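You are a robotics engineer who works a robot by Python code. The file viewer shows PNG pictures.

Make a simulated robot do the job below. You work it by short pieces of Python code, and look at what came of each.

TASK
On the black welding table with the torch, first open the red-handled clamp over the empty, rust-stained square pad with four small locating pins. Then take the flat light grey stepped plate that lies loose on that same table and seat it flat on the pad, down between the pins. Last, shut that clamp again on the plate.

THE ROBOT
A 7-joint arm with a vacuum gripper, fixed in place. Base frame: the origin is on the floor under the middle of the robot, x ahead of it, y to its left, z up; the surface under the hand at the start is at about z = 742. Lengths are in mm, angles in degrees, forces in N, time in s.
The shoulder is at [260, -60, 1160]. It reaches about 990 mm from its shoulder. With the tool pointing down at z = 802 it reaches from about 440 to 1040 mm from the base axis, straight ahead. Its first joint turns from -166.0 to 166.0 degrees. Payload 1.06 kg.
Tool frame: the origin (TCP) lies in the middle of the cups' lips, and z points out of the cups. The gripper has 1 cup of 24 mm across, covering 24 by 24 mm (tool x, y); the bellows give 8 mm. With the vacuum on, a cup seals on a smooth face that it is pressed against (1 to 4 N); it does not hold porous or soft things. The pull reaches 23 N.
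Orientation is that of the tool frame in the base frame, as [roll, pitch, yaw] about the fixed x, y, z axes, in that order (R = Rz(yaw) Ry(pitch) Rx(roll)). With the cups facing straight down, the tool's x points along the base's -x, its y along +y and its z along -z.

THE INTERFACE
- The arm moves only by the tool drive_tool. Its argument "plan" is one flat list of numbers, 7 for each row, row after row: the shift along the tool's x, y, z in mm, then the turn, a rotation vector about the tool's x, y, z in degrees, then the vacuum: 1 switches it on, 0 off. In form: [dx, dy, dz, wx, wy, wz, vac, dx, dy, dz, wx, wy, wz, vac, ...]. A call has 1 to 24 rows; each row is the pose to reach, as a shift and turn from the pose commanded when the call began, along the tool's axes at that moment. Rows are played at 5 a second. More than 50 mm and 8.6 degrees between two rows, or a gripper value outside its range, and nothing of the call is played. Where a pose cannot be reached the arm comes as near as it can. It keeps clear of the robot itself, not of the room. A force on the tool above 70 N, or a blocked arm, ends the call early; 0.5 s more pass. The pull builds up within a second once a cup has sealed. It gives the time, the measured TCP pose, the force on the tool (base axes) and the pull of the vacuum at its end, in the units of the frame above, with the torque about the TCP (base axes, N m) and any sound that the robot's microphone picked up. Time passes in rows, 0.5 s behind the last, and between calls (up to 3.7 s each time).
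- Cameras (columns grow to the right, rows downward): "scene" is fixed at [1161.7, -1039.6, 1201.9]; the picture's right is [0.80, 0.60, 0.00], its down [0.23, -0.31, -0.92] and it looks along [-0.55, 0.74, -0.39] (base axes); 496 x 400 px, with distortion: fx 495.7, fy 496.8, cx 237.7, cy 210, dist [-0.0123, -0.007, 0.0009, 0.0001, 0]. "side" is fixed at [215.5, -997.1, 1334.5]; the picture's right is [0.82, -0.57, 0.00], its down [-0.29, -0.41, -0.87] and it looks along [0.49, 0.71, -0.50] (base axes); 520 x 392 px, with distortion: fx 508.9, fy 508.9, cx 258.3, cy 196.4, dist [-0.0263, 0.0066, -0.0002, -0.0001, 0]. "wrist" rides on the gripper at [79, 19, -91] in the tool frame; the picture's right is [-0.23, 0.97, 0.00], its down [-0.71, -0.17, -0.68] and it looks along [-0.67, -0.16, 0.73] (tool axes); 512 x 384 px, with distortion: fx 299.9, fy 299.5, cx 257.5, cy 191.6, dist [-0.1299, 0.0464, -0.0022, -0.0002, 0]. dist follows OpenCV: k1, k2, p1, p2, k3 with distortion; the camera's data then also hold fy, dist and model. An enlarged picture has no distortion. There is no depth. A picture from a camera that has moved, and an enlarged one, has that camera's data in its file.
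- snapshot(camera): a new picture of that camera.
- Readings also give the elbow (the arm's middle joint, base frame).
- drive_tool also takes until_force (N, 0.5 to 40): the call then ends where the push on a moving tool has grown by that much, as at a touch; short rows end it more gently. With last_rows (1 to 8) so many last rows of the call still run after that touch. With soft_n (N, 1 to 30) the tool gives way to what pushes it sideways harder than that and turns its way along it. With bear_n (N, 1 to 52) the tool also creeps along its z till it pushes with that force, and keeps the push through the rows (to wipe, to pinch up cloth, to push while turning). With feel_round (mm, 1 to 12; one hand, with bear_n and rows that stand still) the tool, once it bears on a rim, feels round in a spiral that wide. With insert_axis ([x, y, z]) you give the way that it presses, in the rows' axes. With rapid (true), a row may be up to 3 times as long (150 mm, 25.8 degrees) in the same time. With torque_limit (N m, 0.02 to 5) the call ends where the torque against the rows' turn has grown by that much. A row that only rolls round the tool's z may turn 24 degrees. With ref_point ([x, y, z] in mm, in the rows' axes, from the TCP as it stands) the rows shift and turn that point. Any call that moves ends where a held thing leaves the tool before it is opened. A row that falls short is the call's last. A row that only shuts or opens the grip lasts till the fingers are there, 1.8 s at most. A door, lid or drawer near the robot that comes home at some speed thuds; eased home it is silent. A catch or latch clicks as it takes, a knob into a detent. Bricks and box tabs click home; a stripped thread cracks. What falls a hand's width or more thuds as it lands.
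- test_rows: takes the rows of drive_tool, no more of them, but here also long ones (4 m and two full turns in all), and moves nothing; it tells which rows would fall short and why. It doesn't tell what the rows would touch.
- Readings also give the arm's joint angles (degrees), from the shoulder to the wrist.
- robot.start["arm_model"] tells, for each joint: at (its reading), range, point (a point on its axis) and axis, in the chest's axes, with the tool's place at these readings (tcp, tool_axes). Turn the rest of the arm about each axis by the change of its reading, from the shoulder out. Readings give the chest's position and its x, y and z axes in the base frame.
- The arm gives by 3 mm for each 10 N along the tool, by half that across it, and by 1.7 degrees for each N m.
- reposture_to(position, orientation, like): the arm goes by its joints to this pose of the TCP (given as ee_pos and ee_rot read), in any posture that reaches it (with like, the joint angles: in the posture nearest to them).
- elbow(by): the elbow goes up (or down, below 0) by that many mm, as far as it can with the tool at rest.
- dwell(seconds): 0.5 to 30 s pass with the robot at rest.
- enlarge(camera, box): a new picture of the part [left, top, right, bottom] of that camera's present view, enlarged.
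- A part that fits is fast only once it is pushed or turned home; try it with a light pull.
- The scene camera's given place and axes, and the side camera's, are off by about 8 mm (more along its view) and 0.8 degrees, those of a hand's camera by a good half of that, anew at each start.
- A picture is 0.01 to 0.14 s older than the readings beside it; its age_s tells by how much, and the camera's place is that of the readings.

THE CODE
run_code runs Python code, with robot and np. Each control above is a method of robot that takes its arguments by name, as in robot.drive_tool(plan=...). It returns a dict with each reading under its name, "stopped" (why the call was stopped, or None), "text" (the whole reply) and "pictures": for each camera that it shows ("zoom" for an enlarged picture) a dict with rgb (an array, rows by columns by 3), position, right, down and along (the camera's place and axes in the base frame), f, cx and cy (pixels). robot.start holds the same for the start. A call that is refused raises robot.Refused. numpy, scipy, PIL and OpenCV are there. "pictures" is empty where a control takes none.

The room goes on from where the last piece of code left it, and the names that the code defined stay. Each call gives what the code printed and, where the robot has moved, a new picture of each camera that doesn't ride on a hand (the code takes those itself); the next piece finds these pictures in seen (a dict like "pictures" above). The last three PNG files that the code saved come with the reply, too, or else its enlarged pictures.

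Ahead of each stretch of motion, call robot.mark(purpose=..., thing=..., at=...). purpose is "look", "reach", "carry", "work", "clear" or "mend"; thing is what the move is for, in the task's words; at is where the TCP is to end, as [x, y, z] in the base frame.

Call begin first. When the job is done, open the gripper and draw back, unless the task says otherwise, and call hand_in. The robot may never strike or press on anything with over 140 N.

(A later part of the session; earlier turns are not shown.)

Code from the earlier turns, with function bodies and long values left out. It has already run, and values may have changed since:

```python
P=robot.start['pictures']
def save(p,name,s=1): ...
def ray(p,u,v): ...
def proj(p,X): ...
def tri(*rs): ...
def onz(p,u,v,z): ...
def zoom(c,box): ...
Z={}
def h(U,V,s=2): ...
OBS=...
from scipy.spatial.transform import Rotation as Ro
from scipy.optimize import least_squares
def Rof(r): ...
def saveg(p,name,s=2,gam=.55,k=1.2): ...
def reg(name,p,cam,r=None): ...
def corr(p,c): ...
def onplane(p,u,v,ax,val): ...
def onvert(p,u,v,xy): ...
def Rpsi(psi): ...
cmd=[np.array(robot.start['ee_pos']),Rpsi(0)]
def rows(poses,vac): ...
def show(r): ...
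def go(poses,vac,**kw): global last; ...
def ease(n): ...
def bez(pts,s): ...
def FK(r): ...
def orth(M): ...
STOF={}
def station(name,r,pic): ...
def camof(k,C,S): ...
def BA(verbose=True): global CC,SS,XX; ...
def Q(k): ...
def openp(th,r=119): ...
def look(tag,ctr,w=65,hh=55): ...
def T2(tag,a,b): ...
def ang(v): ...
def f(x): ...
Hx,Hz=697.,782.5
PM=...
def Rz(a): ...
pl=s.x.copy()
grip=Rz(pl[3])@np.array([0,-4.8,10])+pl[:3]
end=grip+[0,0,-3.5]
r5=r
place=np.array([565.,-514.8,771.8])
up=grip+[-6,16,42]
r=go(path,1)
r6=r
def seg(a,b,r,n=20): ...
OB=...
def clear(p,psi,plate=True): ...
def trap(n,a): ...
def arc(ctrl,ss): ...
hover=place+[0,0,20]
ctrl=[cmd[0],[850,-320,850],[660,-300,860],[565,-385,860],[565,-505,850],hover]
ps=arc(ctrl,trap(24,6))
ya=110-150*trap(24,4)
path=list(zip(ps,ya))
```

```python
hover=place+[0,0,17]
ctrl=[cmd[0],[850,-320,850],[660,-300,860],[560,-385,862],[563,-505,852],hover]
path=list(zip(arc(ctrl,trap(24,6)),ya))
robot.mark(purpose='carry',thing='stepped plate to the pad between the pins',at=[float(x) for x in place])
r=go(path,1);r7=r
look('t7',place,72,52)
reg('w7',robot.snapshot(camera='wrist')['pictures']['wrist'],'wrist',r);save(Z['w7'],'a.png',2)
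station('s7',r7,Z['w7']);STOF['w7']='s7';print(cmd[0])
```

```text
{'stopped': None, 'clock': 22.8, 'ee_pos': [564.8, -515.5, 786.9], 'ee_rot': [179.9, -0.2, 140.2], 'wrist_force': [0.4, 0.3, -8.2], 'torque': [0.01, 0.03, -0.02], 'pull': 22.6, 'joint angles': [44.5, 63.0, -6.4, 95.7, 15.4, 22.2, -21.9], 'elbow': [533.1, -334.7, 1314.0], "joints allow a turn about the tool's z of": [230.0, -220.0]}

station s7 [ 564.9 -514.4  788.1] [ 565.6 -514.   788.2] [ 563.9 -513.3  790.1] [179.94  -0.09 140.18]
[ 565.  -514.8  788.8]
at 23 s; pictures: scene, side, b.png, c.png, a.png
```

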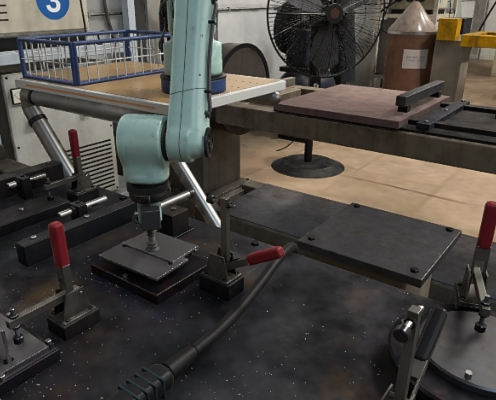

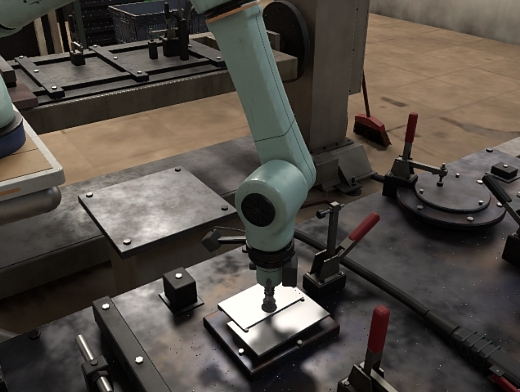

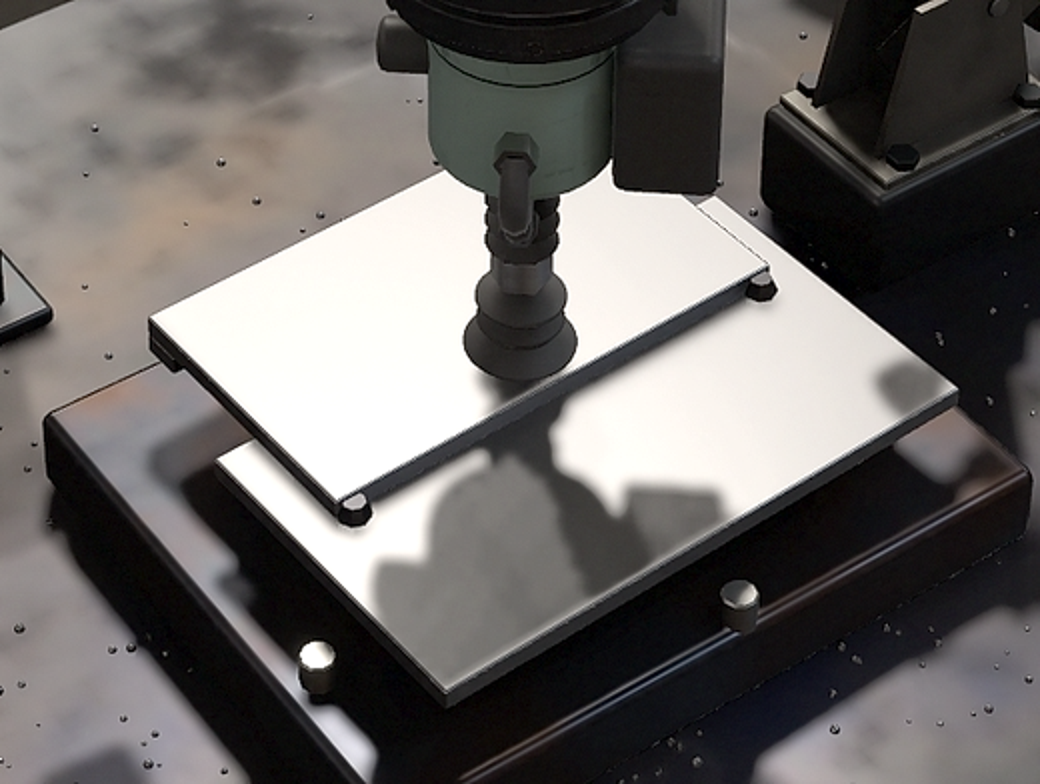

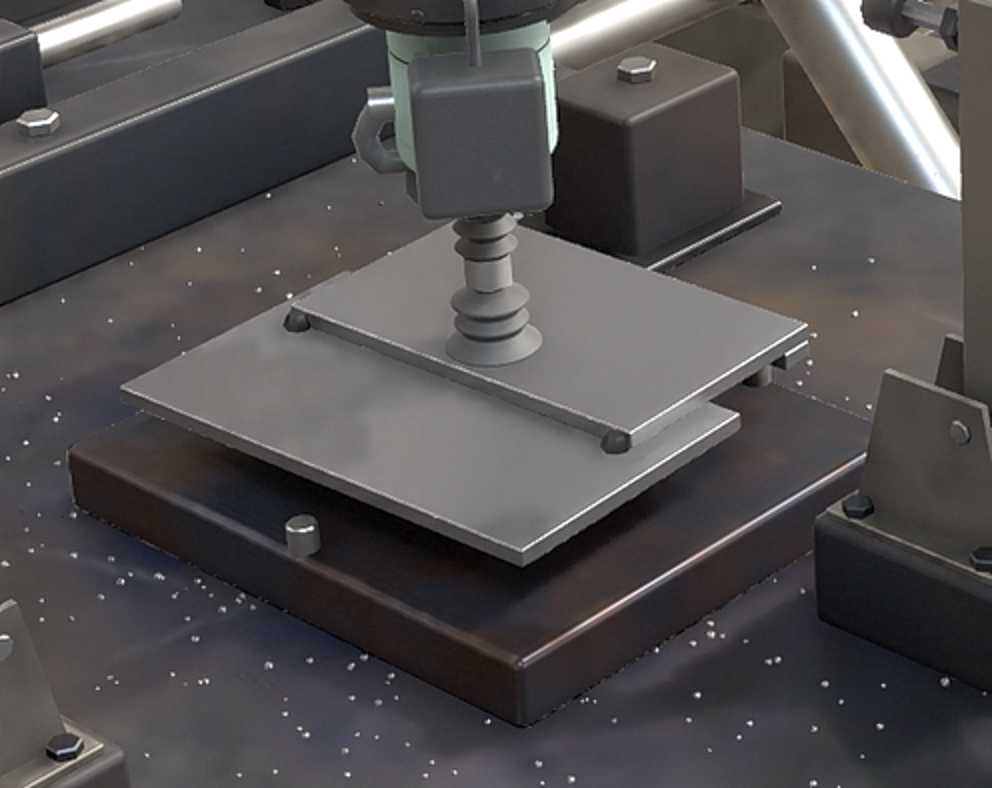

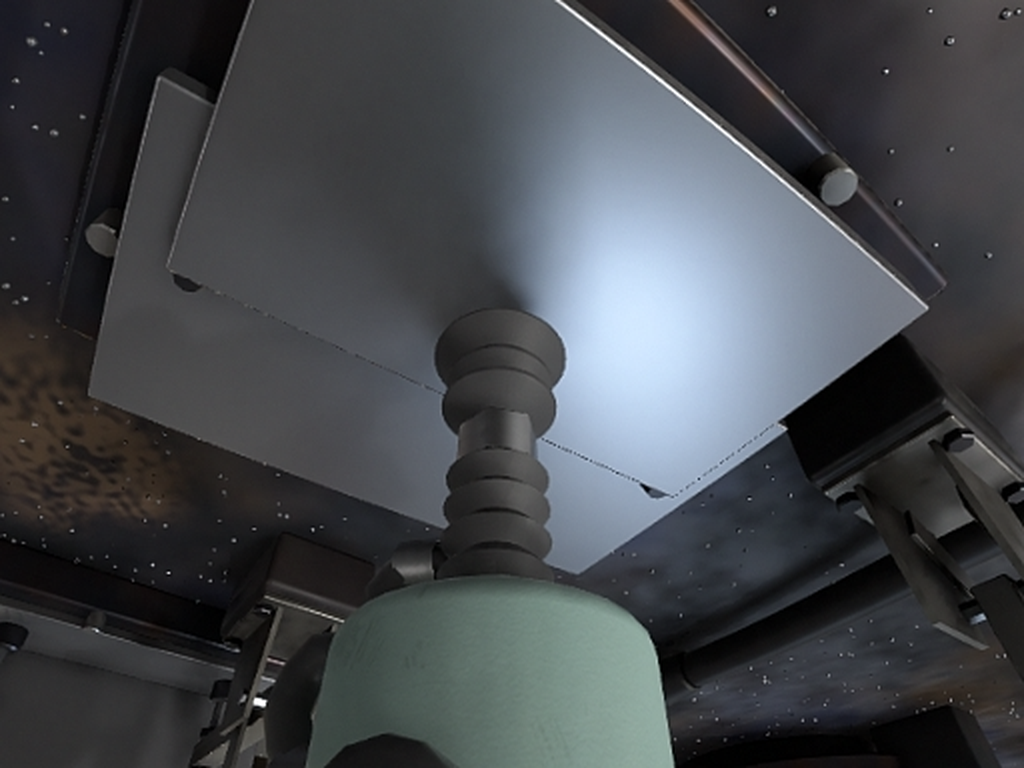

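```python
OBS['B'].append(('w7',839,186));OBS['C'].append(('w7',101,237))
OBS['C'].append(('side_t7',316,655));OBS['D']+=[('side_t7',739,594),('scene_t7',301,523)]
o7=dict(U3=[('side_t7',150,318)],U2=[('side_t7',338,501),('scene_t7',293,305),('w7',167,268)],U1=[('side_t7',769,266),('scene_t7',632,433),('w7',673,497)],
 L3=[('side_t7',217,459),('w7',158,76)],L2=[('side_t7',446,693),('scene_t7',121,388),('w7',89,395)],L1=[('side_t7',958,391),('scene_t7',523,552),('w7',578,573)],
 L4=[('side_t7',716,197),('scene_t7',739,414),('w7',787,428)],U4=[('scene_t7',808,326),('w7',928,308)])
for k,v in o7.items():
    if len(v)>1: OBS[k+'_7']=v
BA()
def fitplate(o,x0=[565,-519,780,0,0,180]):
    def pts(x): R=Ro.from_euler('xyz',x[3:],degrees=True).as_matrix();return {k:R@(np.array(v)*[.995,.995,1])+x[:3] for k,v in PM.items()}
    def f(x):
        X=pts(x);return np.concatenate([(proj(Q(c),X[k])[0]-h(u,v))*np.linalg.norm(X[k]-Q(c)['position'])/Q(c)['f'] for k in o for c,u,v in o[k]])
    s=least_squares(f,x0);print('plate',s.x.round(2),np.abs(s.fun).max().round(2));return s.x
def gaps(x):
    R=Ro.from_euler('xyz',x[3:],degrees=True).as_matrix()
    for k in 'ABCD':
        p=XX[k].copy();p[2]=x[2];L=R.T@(p-x[:3]);print(k,L.round(1),'gap',round(abs(L[0])-74 if k=='C' else abs(L[1])-64,2))
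x7=fitplate(o7);gaps(x7)
```

```text
cost 40.35887982635139 302 147
[[-1.04  3.08 -1.78 -0.45 -0.6  -0.17]
 [-2.64  0.13 -2.63 -0.19 -0.24 -0.02]
 [ 2.53  0.96  8.49  0.03  0.15 -0.  ]]
s0 [ 452.4 -379.8 1108. ] [ 180.     -0.02 -179.92]
s1 [ 660.2 -488.4  906.2] [ 179.75    0.17 -105.07]
s2 [ 773.9 -490.2  865.7] [ 179.81    0.16 -105.03]
s4 [ 885.8 -444.6  766.9] [179.92   0.15 -70.09]
s5 [ 886.7 -444.1  749.9] [179.81   0.24 -70.11]
s6 [ 882.2 -427.7  793.7] [179.84   0.21 -70.14]
s7 [ 565.2 -514.7  788. ] [179.95  -0.1  140.21]
A [ 529.7 -453.9  769. ] [0.4 0.4 0.4] 1.2
B [ 599.8 -454.   769. ] [0.4 0.4 0.4] 1.5
C [ 489.2 -549.3  769. ] [0.4 0.5 0.4] 1.2
D [ 569.6 -584.9  769. ] [0.5 0.5 0.4] 0.8
sp [ 614.7 -489.4  825.8] [0.4 0.4 0.4] 0.6
bb [ 479.6 -374.5  796.7] [0.6 0.6 0.8] 0.3
tb [ 649.4 -319.5  749. ] [0.5 0.5 0.5] 1.3
L1 [ 859.3 -353.9  746.7] [0.5 0.6 0.5] 0.4
L2 [ 980.  -423.2  746.7] [0.7 0.7 0.5] 0.8
L3 [ 940.  -492.2  746.7] [0.6 0.6 0.5] 0.7
L4 [ 819.5 -422.5  746.7] [0.4 0.5 0.5] 0.8
U1 [ 843.4 -401.9  751.6] [0.5 0.5 0.5] 2.1
U2 [ 945.9 -461.7  751.7] [0.6 0.6 0.5] 1.1
U3 [ 911.3 -521.7  751.6] [0.6 0.6 0.5] 1.3
U4 [ 808.2 -462.1  751.6] [0.4 0.4 0.5] 0.9
piv [ 711.7 -503.3  806.3] [0.4 0.5 0.5] 0.5
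htop [ 696.3 -489.1  920.5] [1.  0.9 0.9] 0.3
b1 [ 681.5 -506.   778.3] [0.4 0.4 0.5] 1.0
b2 [ 721.6 -506.2  778.3] [0.4 0.4 0.4] 0.5
pc1 [ 482.5 -587.9  761.2] [0.9 0.9 0.7] 0.8
pc2 [ 648.3 -587.2  761.2] [0.9 0.9 0.7] 0.3
pc4 [ 481.9 -450.9  761.2] [0.8 1.  0.7] 0.4
U2_7 [ 506.3 -531.6  787.4] [0.4 0.5 0.5] 0.6
U1_7 [ 625.  -525.6  786.5] [0.4 0.4 0.4] 0.9
L3_7 [ 494.7 -503.1  782.5] [0.4 0.5 0.5] 0.2
L2_7 [ 498.6 -582.1  781.8] [0.5 0.5 0.5] 0.7
L1_7 [ 637.4 -574.9  780.7] [0.5 0.4 0.5] 0.8
L4_7 [ 633.4 -495.9  781.5] [0.4 0.4 0.5] 0.7
U4_7 [ 621.8 -456.8  786.7] [0.4 0.4 0.5] 0.4
[ 0.3 -0.2 -0.1 -0.6  0.  -0.6  0.3 -0.7  0.5 -0.8  0.2  0.3 -0.2 -0.3 -0.3 -0.2  0.1  0.3  0.4  0.2  0.4  0.8  1.5  1.3  1.8  0.3  0.  -0.3 -0.
  0.  -0.1  0.2 -0.1 -0.4  0.6  0.1 -0.4  0.1 -0.1 -0.   0.   0.  -0.2  0.6 -0.2 -0.9 -1.2 -0.3 -0.5  0.  -0.3 -0.4 -0.5 -0.   0.8  0.3  1.4  0.1
  0.5 -0.   0.3  0.2  0.3 -0.4  0.7  0.7 -0.   0.8  0.1  0.9  0.6 -0.6  0.  -0.  -0.  -0.   0.  -0.  -0.7 -0.4 -0.2  0.2 -0.2 -0.2  0.   0.  -0.
 -0.   0.  -0.  -0.  -0.  -0.  -0.  -0.  -0.   0.5 -0.5 -0.2 -0.1  0.2  0.3]
plate [ 565.08 -519.02  776.78   -0.36   -0.42  182.91] 0.68
A [ 32.  -66.9  -0.7] gap 2.87
B [-37.9 -63.2  -0.1] gap -0.81
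C [77.3 26.4 -0.4] gap 3.31
D [-1.2 66.1  0.4] gap 2.06
at 23 s; pictures: none, as the robot has not moved
```

```python
look('t8',place,72,52)
rr=robot.snapshot(camera='wrist');print({k:v for k,v in rr.items() if k!='pictures'})
reg('w8',rr['pictures']['wrist'],'wrist',r7);save(Z['w8'],'a.png',2);STOF['w8']='s7';print(Z['w8']['position'],Z['w7']['position'])
```

```text
{'stopped': None, 'text': 'taken', 'taken': ''}
[ 517.3 -449.   879.1] [ 517.3 -449.   879.1]
at 23 s; pictures: b.png, c.png, a.png
```

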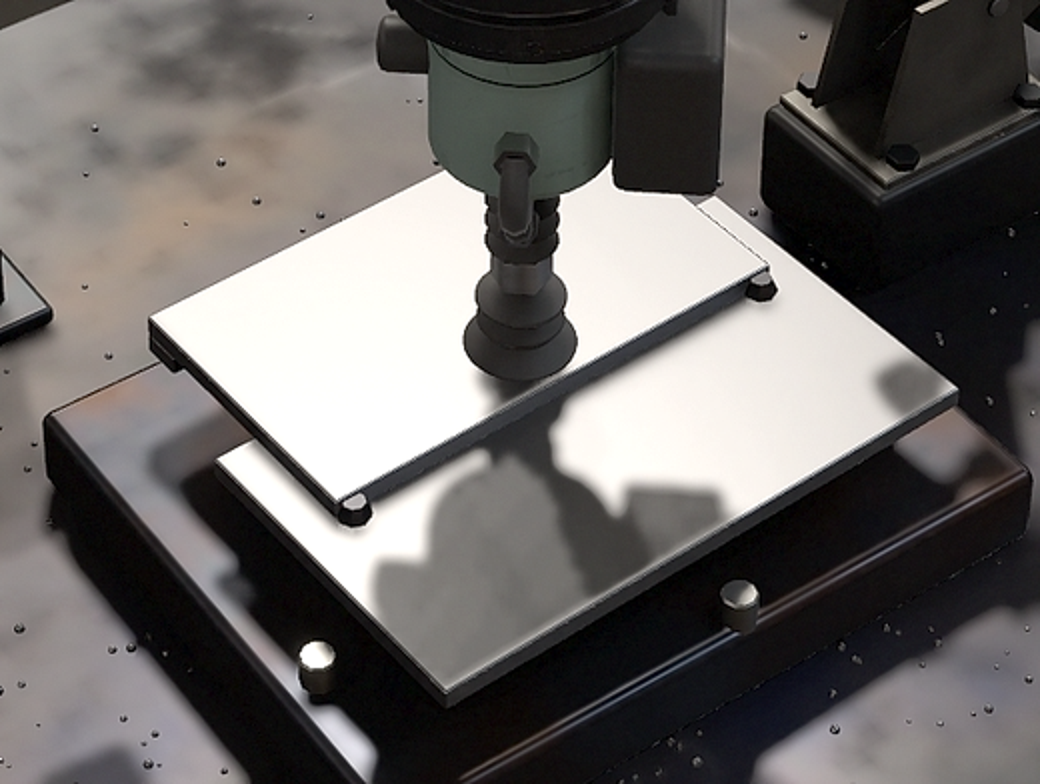

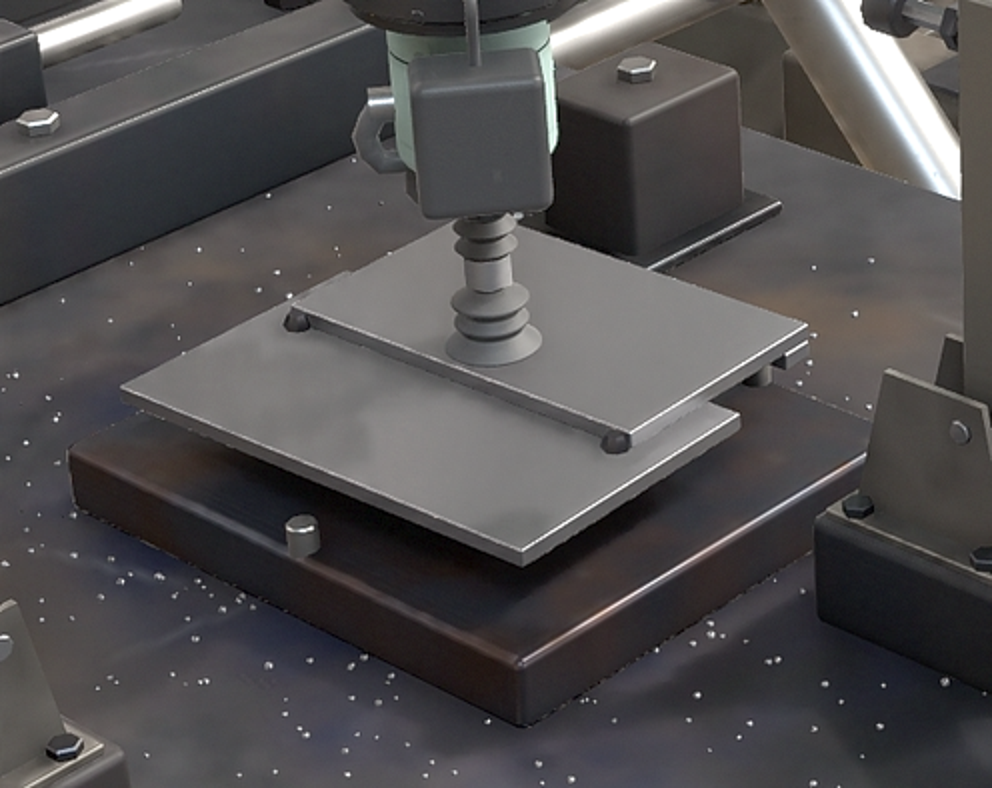

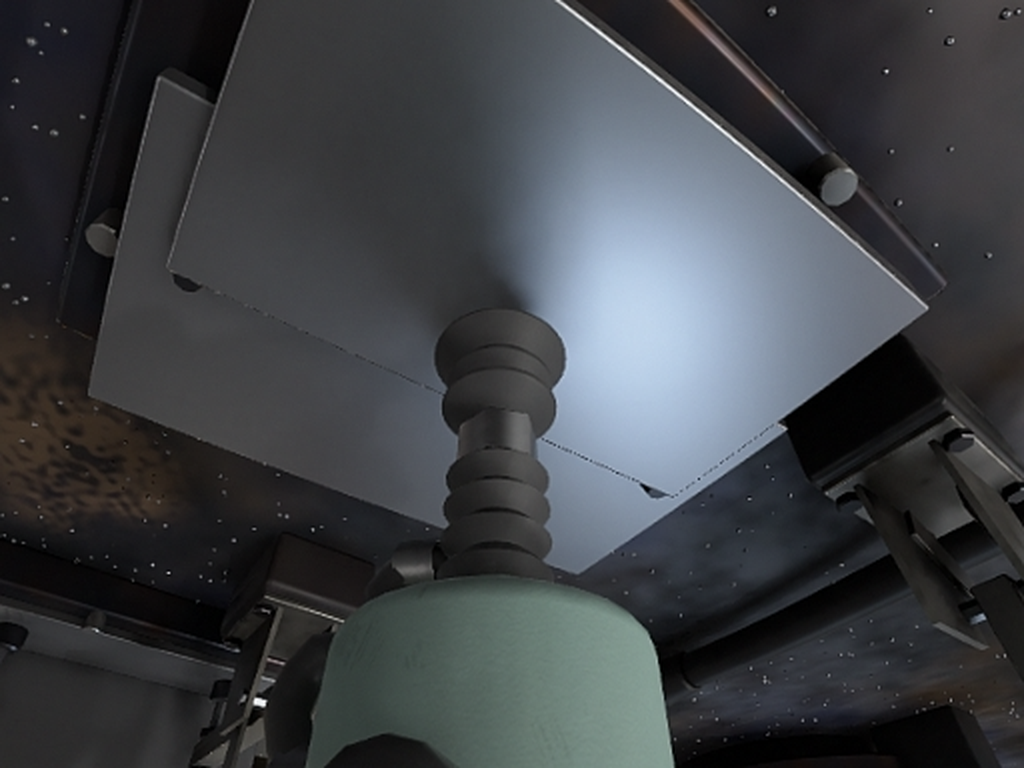

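```python
p0=cmd[0].copy();p1=p0+[-0.1,-0.4,-5]
path=[(p0+(p1-p0)*s,-40-2.95*s) for s in ease(4)]
r=go(path,1);r9=r
look('t9',place,72,52)
reg('w9',robot.snapshot(camera='wrist')['pictures']['wrist'],'wrist',r);save(Z['w9'],'a.png',2)
station('s9',r9,Z['w9']);STOF['w9']='s9';print(cmd[0])
```

```text
{'stopped': None, 'clock': 24.1, 'ee_pos': [565.1, -515.4, 783.7], 'ee_rot': [179.9, 0.1, 137.1], 'wrist_force': [0.0, -0.5, -7.8], 'torque': [0.07, 0.01, 0.0], 'pull': 22.6, 'joint angles': [44.3, 63.6, -6.8, 95.1, 16.5, 22.1, -19.8], 'elbow': [536.3, -332.6, 1310.4], "joints allow a turn about the tool's z of": [230.0, -220.0]}

station s9 [ 564.6 -515.8  784.6] [ 564.2 -516.8  784.5] [ 564.5 -514.6  786.3] [179.96   0.18 137.09]
[ 564.9 -515.2  783.8]
at 24 s; pictures: scene, side, b.png, c.png, a.png
```

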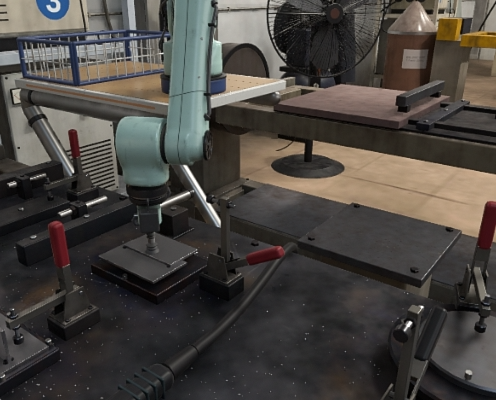

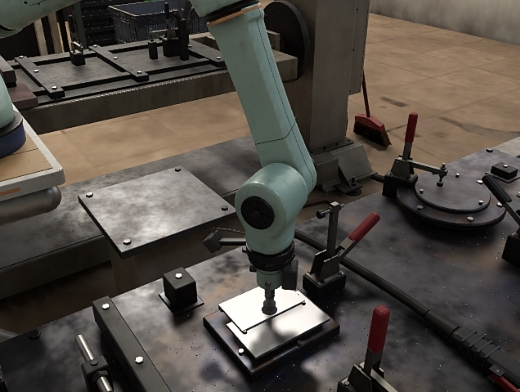

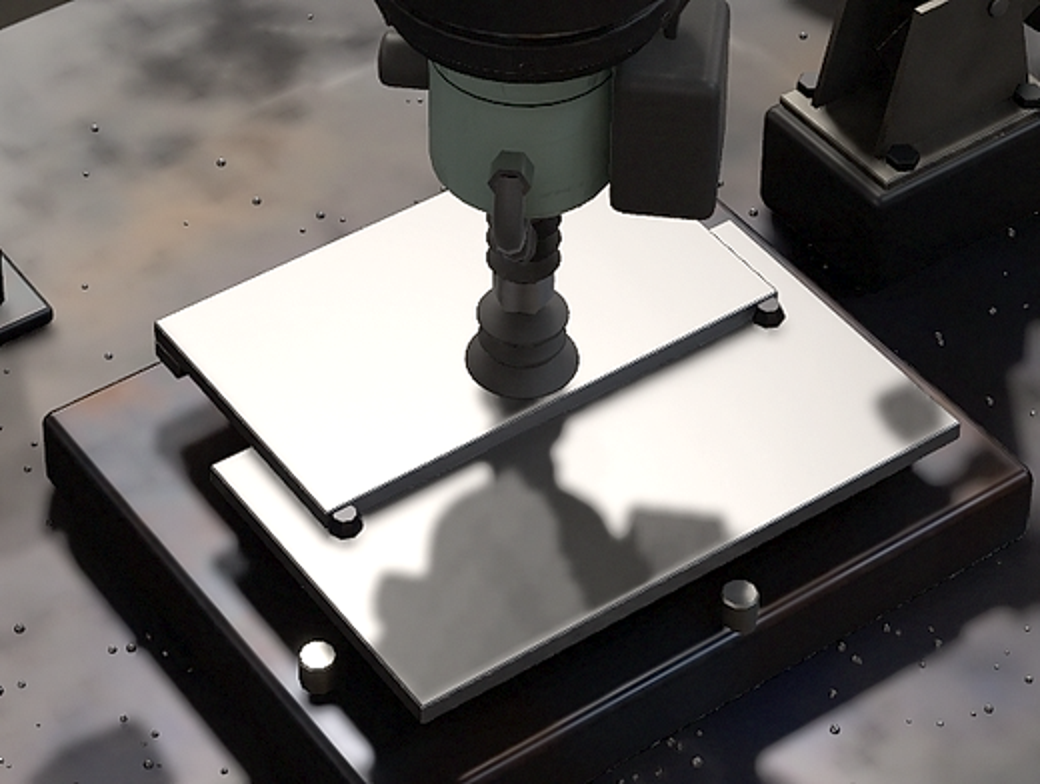

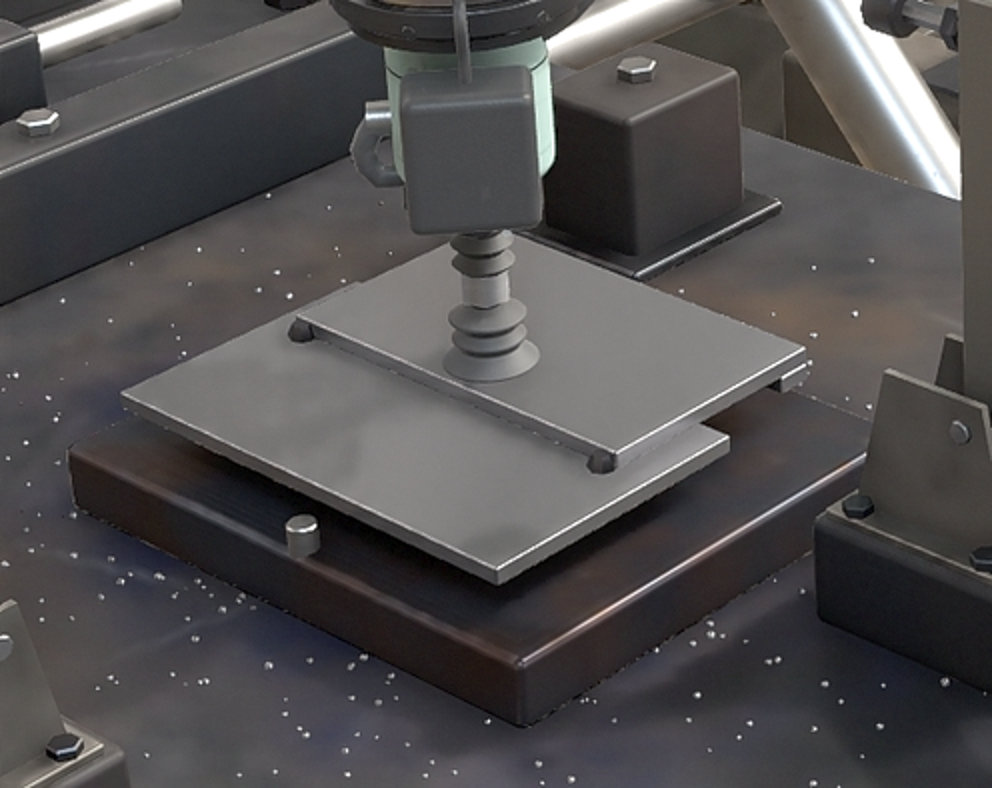

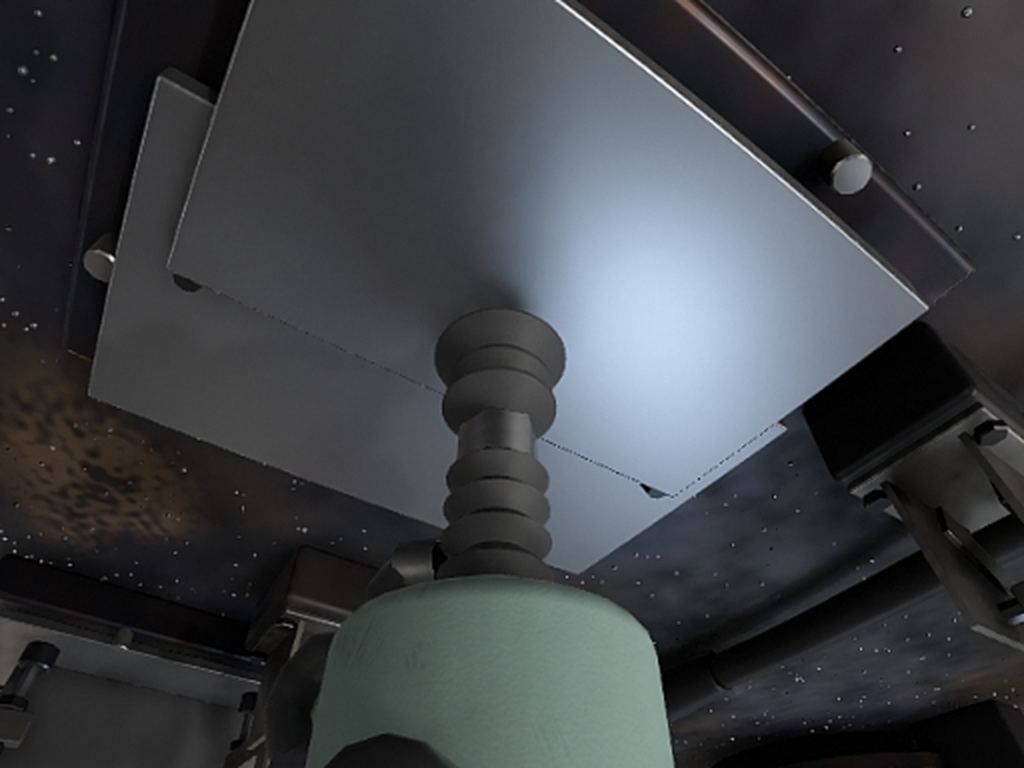

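```python
o9=dict(U3=[('side_t9',156,323)],U2=[('side_t9',329,513),('scene_t9',298,315)],U1=[('side_t9',777,292),('scene_t9',616,454)],
 L3=[('side_t9',212,466)],L2=[('side_t9',421,708),('scene_t9',122,394)],L1=[('side_t9',960,423),('scene_t9',498,571)],
 L4=[('side_t9',727,221),('scene_t9',729,436)],U4=[('scene_t9',805,349)])
x9=fitplate(o9);gaps(x9)
if abs(x9[1]+519.4)<1 and abs(x9[5]-180)<.6 and abs(x9[0]-564.8)<1:
    p0=cmd[0]+[564.8-x9[0],-519.4-x9[1],0]
    path=[(p0+[0,0,-z],-42.95) for z in (1.5,4,6.5,9,11,12.5,13.7,14.5,14.5,14.5)]
    r=go(path,1,until_force=14);r10=r
    look('t10',place,72,52)
    reg('w10',robot.snapshot(camera='wrist')['pictures']['wrist'],'wrist',r);save(Z['w10'],'a.png',2)
    station('s10',r10,Z['w10']);STOF['w10']='s10';print(cmd[0])
```

```text
plate [ 564.4  -519.91  772.54   -0.13   -0.3   179.85] 0.67
A [ 34.9 -66.   -0.3] gap 1.96
B [-35.2 -66.    0. ] gap 2.01
C [75.1 29.6 -0.3] gap 1.11
D [-5.4 65.   0.2] gap 1.02
{'stopped': None, 'clock': 26.2, 'ee_pos': [565.8, -515.6, 774.2], 'ee_rot': [-180.0, 0.3, 137.1], 'wrist_force': [1.7, -1.8, 0.6], 'mean force': [1.79, -1.79, 1.54], 'torque': [-0.04, -0.06, 0.01], 'pull': 22.5, 'joint angles': [44.4, 65.0, -6.5, 94.4, 16.6, 21.2, -19.8], 'elbow': [534.8, -333.1, 1298.2], "joints allow a turn about the tool's z of": [230.0, -220.0]}

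station s10 [ 565.5 -515.1  773.8] [ 565.3 -515.5  772.8] [ 565.3 -513.8  774.7] [-179.99    0.35  137.14]
[ 565.29972864 -514.6923835   769.3       ]
at 26 s; pictures: scene, side, b.png, c.png, a.png
```

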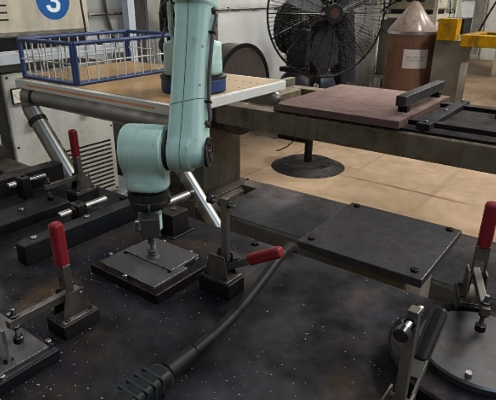

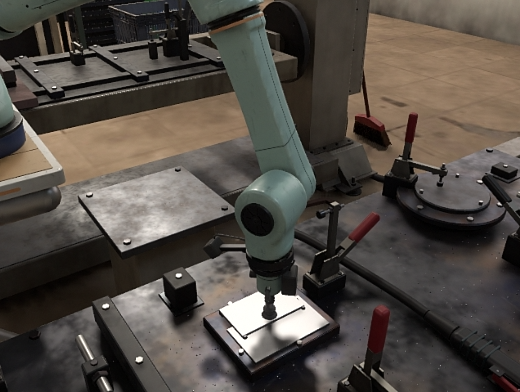

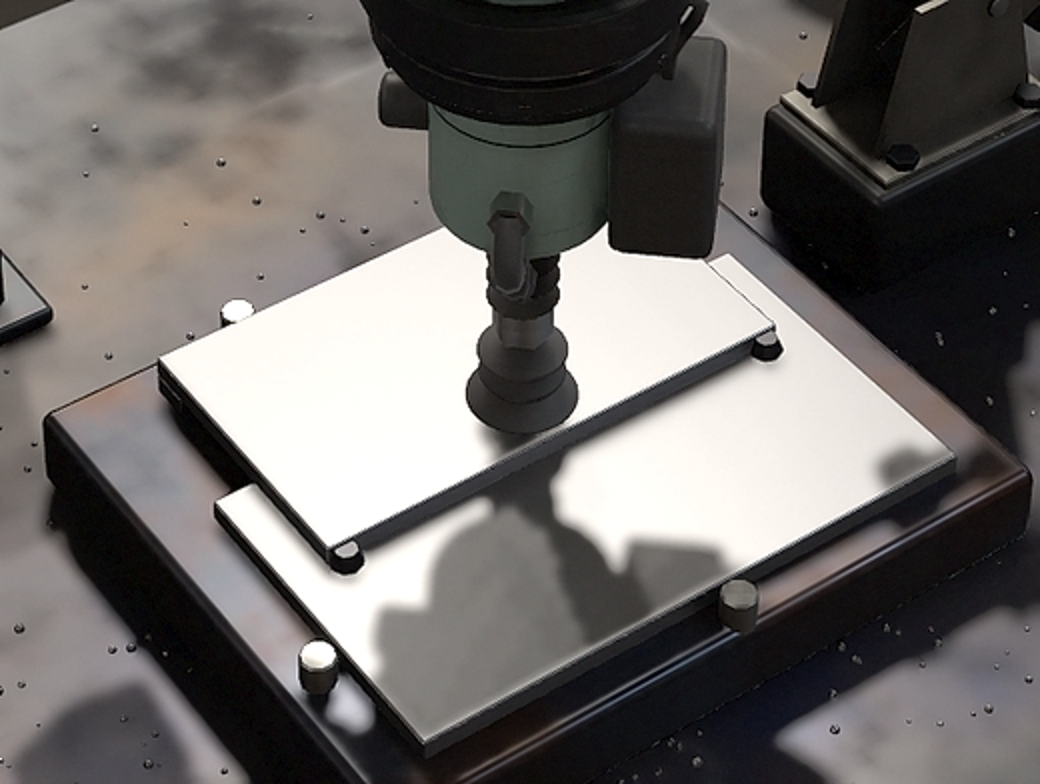

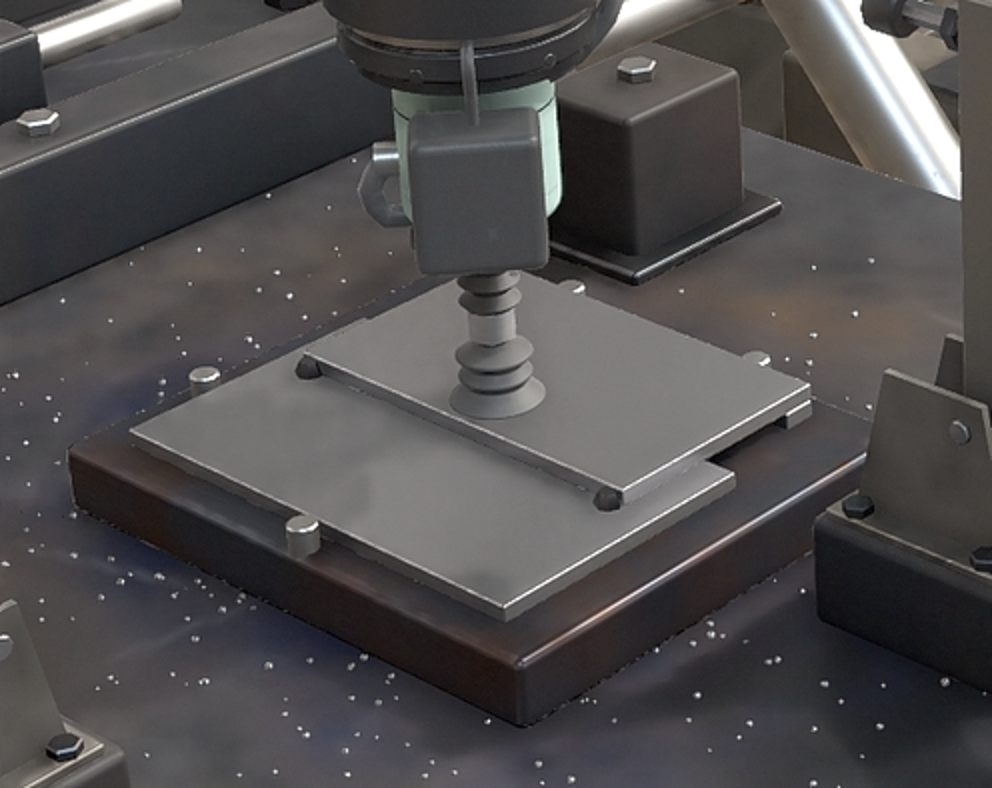

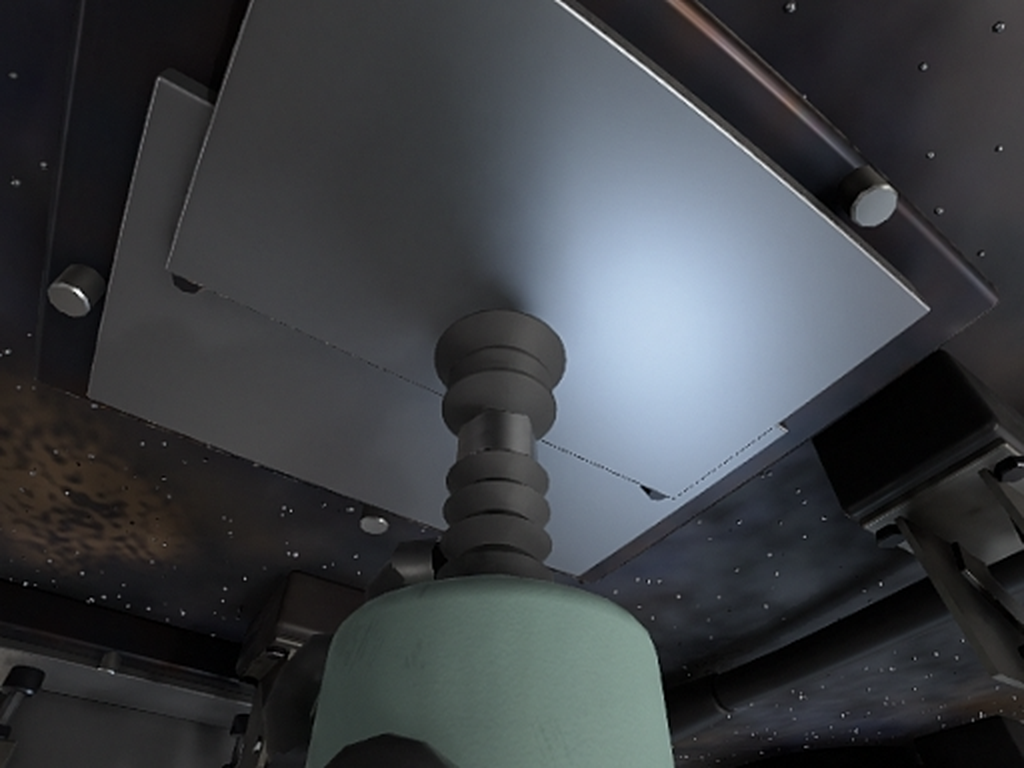

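```python
o10=dict(U3=[('side_t10',159,358)],U2=[('side_t10',330,548),('scene_t10',306,353)],U1=[('side_t10',775,326),('scene_t10',623,490)],
 L3=[('side_t10',215,502)],L2=[('side_t10',423,742),('scene_t10',130,431)],L1=[('side_t10',956,456),('scene_t10',505,607)],
 L4=[('side_t10',727,254),('scene_t10',734,473)],U4=[('scene_t10',810,384)])
x10=fitplate(o10);gaps(x10)
oc=tri(ray(corr(P['side'],CC[1]),381,311),ray(corr(P['scene'],CC[0]),56,225),ray(Q('w_o'),*h(385,697)));print(oc)
OB['other']=seg(oc[0]-[0,0,160],oc[0],14)
OB['black']=seg([1051,-539,878],[1053,-650,810],14)+seg([1053,-640,800],[1053,-640,950],20)
Hy=-489.3
def closep(th):
    t=np.radians(th);return np.array([Hx+135*np.sin(t)+3.5*np.cos(t)+26,Hy,Hz+135*np.cos(t)-3.5*np.sin(t)-66])
pre=closep(60)+[10,0,0];print(pre)
print('cable',[onz(corr(P['side'],CC[1]),u,v,755).round(0) for u,v in[(345,262),(375,281),(410,305),(450,333)]])
p0=cmd[0]+[0,0,3.5]
ctrl=[p0,p0+[0,0,90],[650,-590,860],[810,-610,830],[875,-545,795],pre]
path=list(zip(arc(ctrl,trap(22,5)),np.r_[-42.95,-42.95+132.95*trap(20,3),90]))
for p,a in path: print(p.round(0),round(a),{k:v[1] for k,v in clear(p,a,False).items()})
```

```text
plate [ 565.11 -519.24  761.72    0.08    0.01  179.81] 0.78
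A [ 35.6 -65.3   0.1] gap 1.26
B [-34.4 -65.4   0.1] gap 1.37
C [75.8 30.3 -0. ] gap 1.8
D [-4.7 65.7 -0.1] gap 1.68
(array([ 589.6, -708.1,  914. ]), [1.0, 1.7, 1.9])
[ 851.66342951 -489.3         780.96891109]
cable [array([ 772., -468.,  755.]), array([ 778., -539.,  755.]), array([ 781., -616.,  755.]), array([ 782., -695.,  755.])]
[ 565. -515.  775.] -43 {'handle': 94, 'arm': 52, 'base': 75, 'block': 61, 'other': 113, 'black': 405}
[ 566. -515.  782.] -42 {'handle': 97, 'arm': 55, 'base': 78, 'block': 68, 'other': 115, 'black': 406}
[ 568. -517.  794.] -38 {'handle': 101, 'arm': 60, 'base': 81, 'block': 80, 'other': 117, 'black': 407}
[ 573. -521.  808.] -31 {'handle': 105, 'arm': 60, 'base': 84, 'block': 98, 'other': 119, 'black': 402}
[ 586. -529.  823.] -23 {'handle': 108, 'arm': 49, 'base': 86, 'block': 120, 'other': 118, 'black': 390}
[ 604. -539.  834.] -16 {'handle': 109, 'arm': 38, 'base': 86, 'block': 140, 'other': 114, 'black': 371}
[ 625. -548.  839.] -8 {'handle': 106, 'arm': 33, 'base': 86, 'block': 160, 'other': 110, 'black': 351}
[ 647. -556.  841.] 0 {'handle': 99, 'arm': 33, 'base': 86, 'block': 178, 'other': 109, 'black': 328}
[ 669. -563.  842.] 8 {'handle': 91, 'arm': 34, 'base': 85, 'block': 197, 'other': 112, 'black': 306}
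[ 692. -568.  840.] 16 {'handle': 81, 'arm': 35, 'base': 85, 'block': 217, 'other': 98, 'black': 283}
[ 715. -571.  837.] 24 {'handle': 70, 'arm': 36, 'base': 84, 'block': 237, 'other': 87, 'black': 259}
[ 738. -573.  834.] 31 {'handle': 58, 'arm': 40, 'base': 85, 'block': 257, 'other': 84, 'black': 236}
[ 761. -572.  829.] 39 {'handle': 45, 'arm': 43, 'base': 87, 'block': 277, 'other': 91, 'black': 213}
[ 783. -569.  823.] 47 {'handle': 33, 'arm': 48, 'base': 91, 'block': 298, 'other': 107, 'black': 192}
[ 805. -563.  816.] 55 {'handle': 22, 'arm': 55, 'base': 96, 'block': 317, 'other': 129, 'black': 171}
[ 825. -554.  809.] 63 {'handle': 14, 'arm': 63, 'base': 102, 'block': 332, 'other': 155, 'black': 154}
[ 842. -540.  800.] 70 {'handle': 10, 'arm': 70, 'base': 106, 'block': 339, 'other': 182, 'black': 142}
[ 852. -524.  793.] 78 {'handle': 8, 'arm': 68, 'base': 106, 'block': 340, 'other': 205, 'black': 138}
[ 855. -509.  787.] 85 {'handle': 3, 'arm': 65, 'base': 103, 'block': 336, 'other': 221, 'black': 134}
[ 854. -498.  783.] 89 {'handle': -1, 'arm': 61, 'base': 99, 'block': 331, 'other': 230, 'black': 135}
[ 852. -491.  782.] 90 {'handle': -4, 'arm': 59, 'base': 96, 'block': 327, 'other': 232, 'black': 137}
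[ 852. -489.  781.] 90 {'handle': -5, 'arm': 58, 'base': 95, 'block': 325, 'other': 233, 'black': 138}
at 26 s; pictures: none, as the robot has not moved
```

```python
robot.mark(purpose='clear',thing='stepped plate seated on the pad',at=[float(x) for x in p0])
r=go([(cmd[0].copy(),-42.95),(cmd[0].copy(),-42.95),(cmd[0]+[0,0,1],-42.95)],0)
if r['pull']<2:
    off=np.array([0,0,-1.5])
    pre=closep(60)+[13,0,0]+off
    ctrl=[cmd[0]+[0,0,1],p0+[0,0,90],[650,-590,860],[815,-615,832],[885,-548,795],pre]
    path=list(zip(arc(ctrl,trap(22,5)),np.r_[-42.95,-42.95+132.95*trap(20,3),90]))
    print(robot.test_rows(plan=rows(path,0))['text'])
    robot.mark(purpose='reach',thing='red handle of the open clamp',at=[float(x) for x in pre])
    r=go(path,0);r11=r
    look('t11',[790,-490,850],75,60)
    reg('w11',robot.snapshot(camera='wrist')['pictures']['wrist'],'wrist',r);save(Z['w11'],'a.png',2)
    station('s11',r11,Z['w11']);STOF['w11']='s11';print(cmd[0])
```

```text
{'stopped': None, 'clock': 27.5, 'ee_pos': [564.9, -515.1, 770.6], 'ee_rot': [180.0, -0.1, 137.1], 'wrist_force': [-0.2, 0.0, 1.2], 'torque': [0.0, -0.04, 0.01], 'pull': 0.0, 'joint angles': [44.4, 65.2, -6.5, 94.3, 16.5, 21.4, -19.7], 'elbow': [535.7, -341.0, 1298.2], "joints allow a turn about the tool's z of": [230.0, -220.0]}

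every row is in reach
{'stopped': None, 'clock': 32.3, 'ee_pos': [853.8, -490.3, 779.4], 'ee_rot': [179.8, -0.2, -90.0], 'wrist_force': [0.3, -0.7, -0.6], 'torque': [-0.03, 0.02, 0.01], 'pull': 0.1, 'joint angles': [40.0, 81.6, 22.5, 52.4, -29.7, 50.7, -106.6], 'elbow': [588.4, -316.0, 1184.2], "joints allow a turn about the tool's z of": [300.0, -80.0]}

station s11 [ 854.2 -489.5  779.7] [ 854.8 -489.6  780. ] [ 853.8 -488.2  779.5] [179.81  -0.16 -90.06]
[ 854.66342951 -489.3         779.46891109]
at 32 s; pictures: scene, side, b.png, c.png, a.png
```

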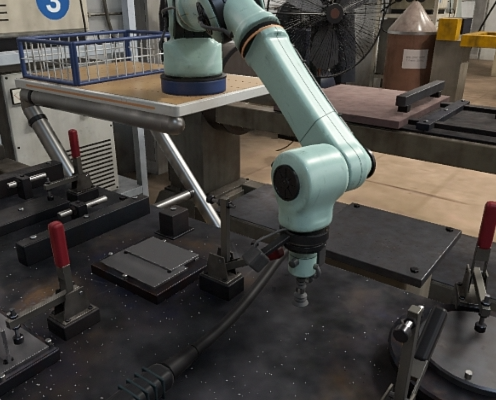

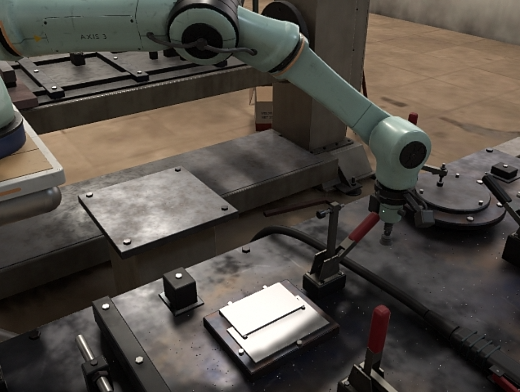

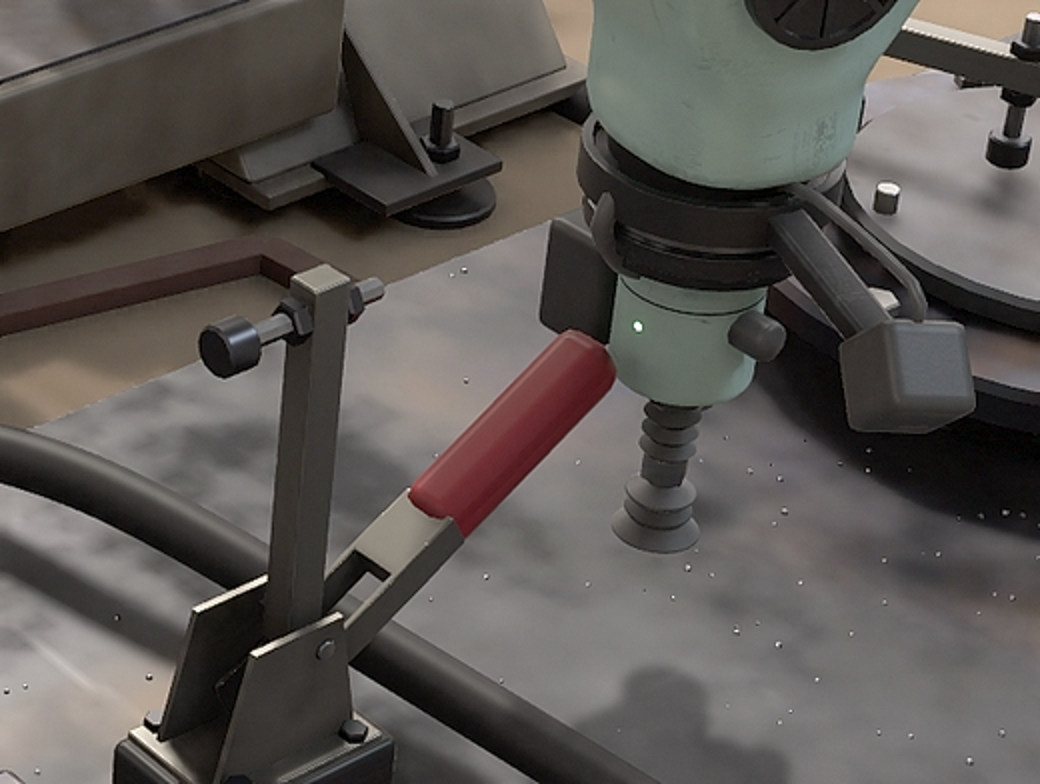

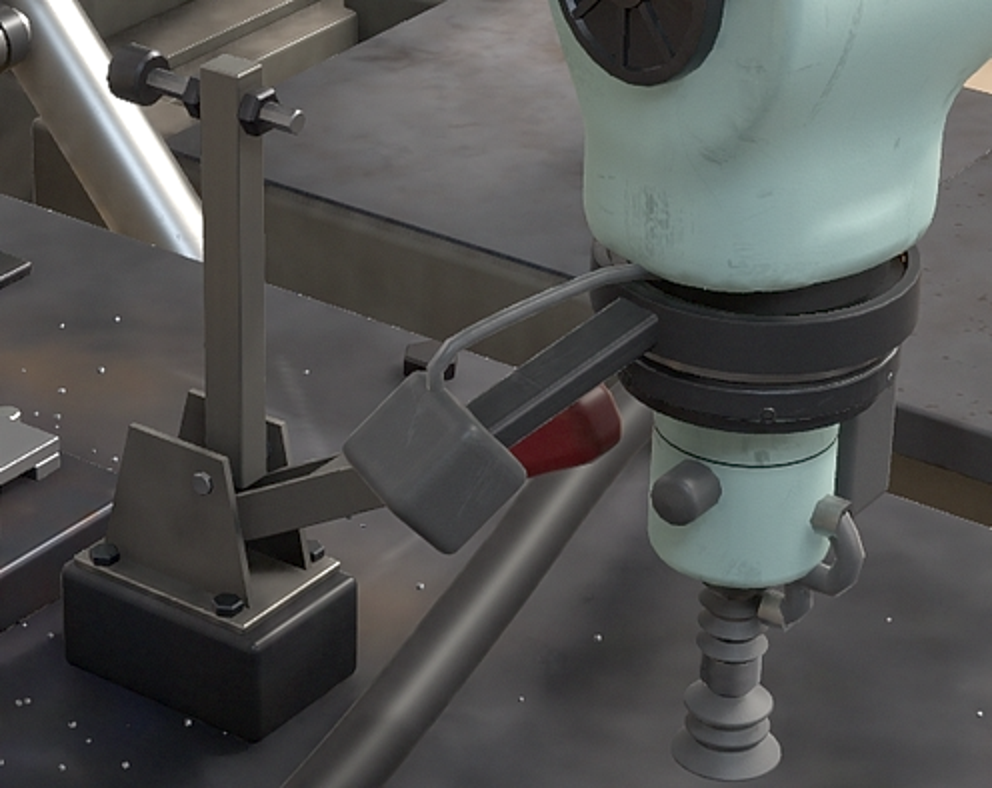

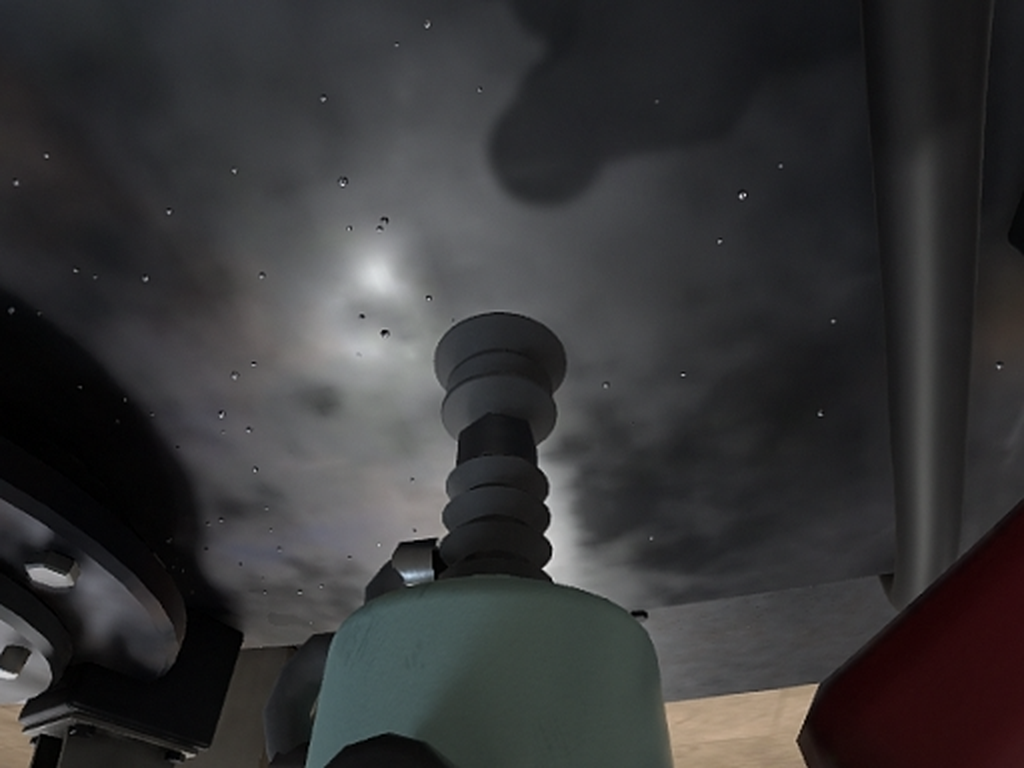

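```python
path=[(closep(60)+[7,0,-1],90)]+[(closep(t),90) for t in np.linspace(60,5,23)]
robot.mark(purpose='work',thing='red-handled clamp: push its handle upright to shut it on the plate',at=[float(x) for x in closep(0)])
r=go(path,0,until_force=35);r12=r;print(path[-1])
look('t12',[675,-490,850],75,62)
reg('w12',robot.snapshot(camera='wrist')['pictures']['wrist'],'wrist',r);save(Z['w12'],'a.png',2)
station('s12',r12,Z['w12']);STOF['w12']='s12';print(cmd[0])
```

```text
{'stopped': None, 'clock': 38.4, 'ee_pos': [737.8, -490.2, 850.2], 'ee_rot': [179.7, -0.2, -90.0], 'wrist_force': [1.5, -0.3, -0.1], 'torque': [0.01, 0.08, -0.03], 'pull': 0.0, 'joint angles': [47.2, 61.6, 17.2, 85.8, -26.3, 36.7, -107.0], 'elbow': [527.8, -330.2, 1323.1], "joints allow a turn about the tool's z of": [330.0, -90.0]}

(array([ 738.25270671, -489.3       ,  850.68123914]), 90)
station s12 [ 737.7 -489.3  850.4] [ 737.6 -488.7  849.8] [ 737.8 -488.9  851.6] [179.72  -0.16 -90.1 ]
[ 738.25270671 -489.3         850.68123914]
at 38 s; pictures: scene, side, b.png, c.png, a.png
```

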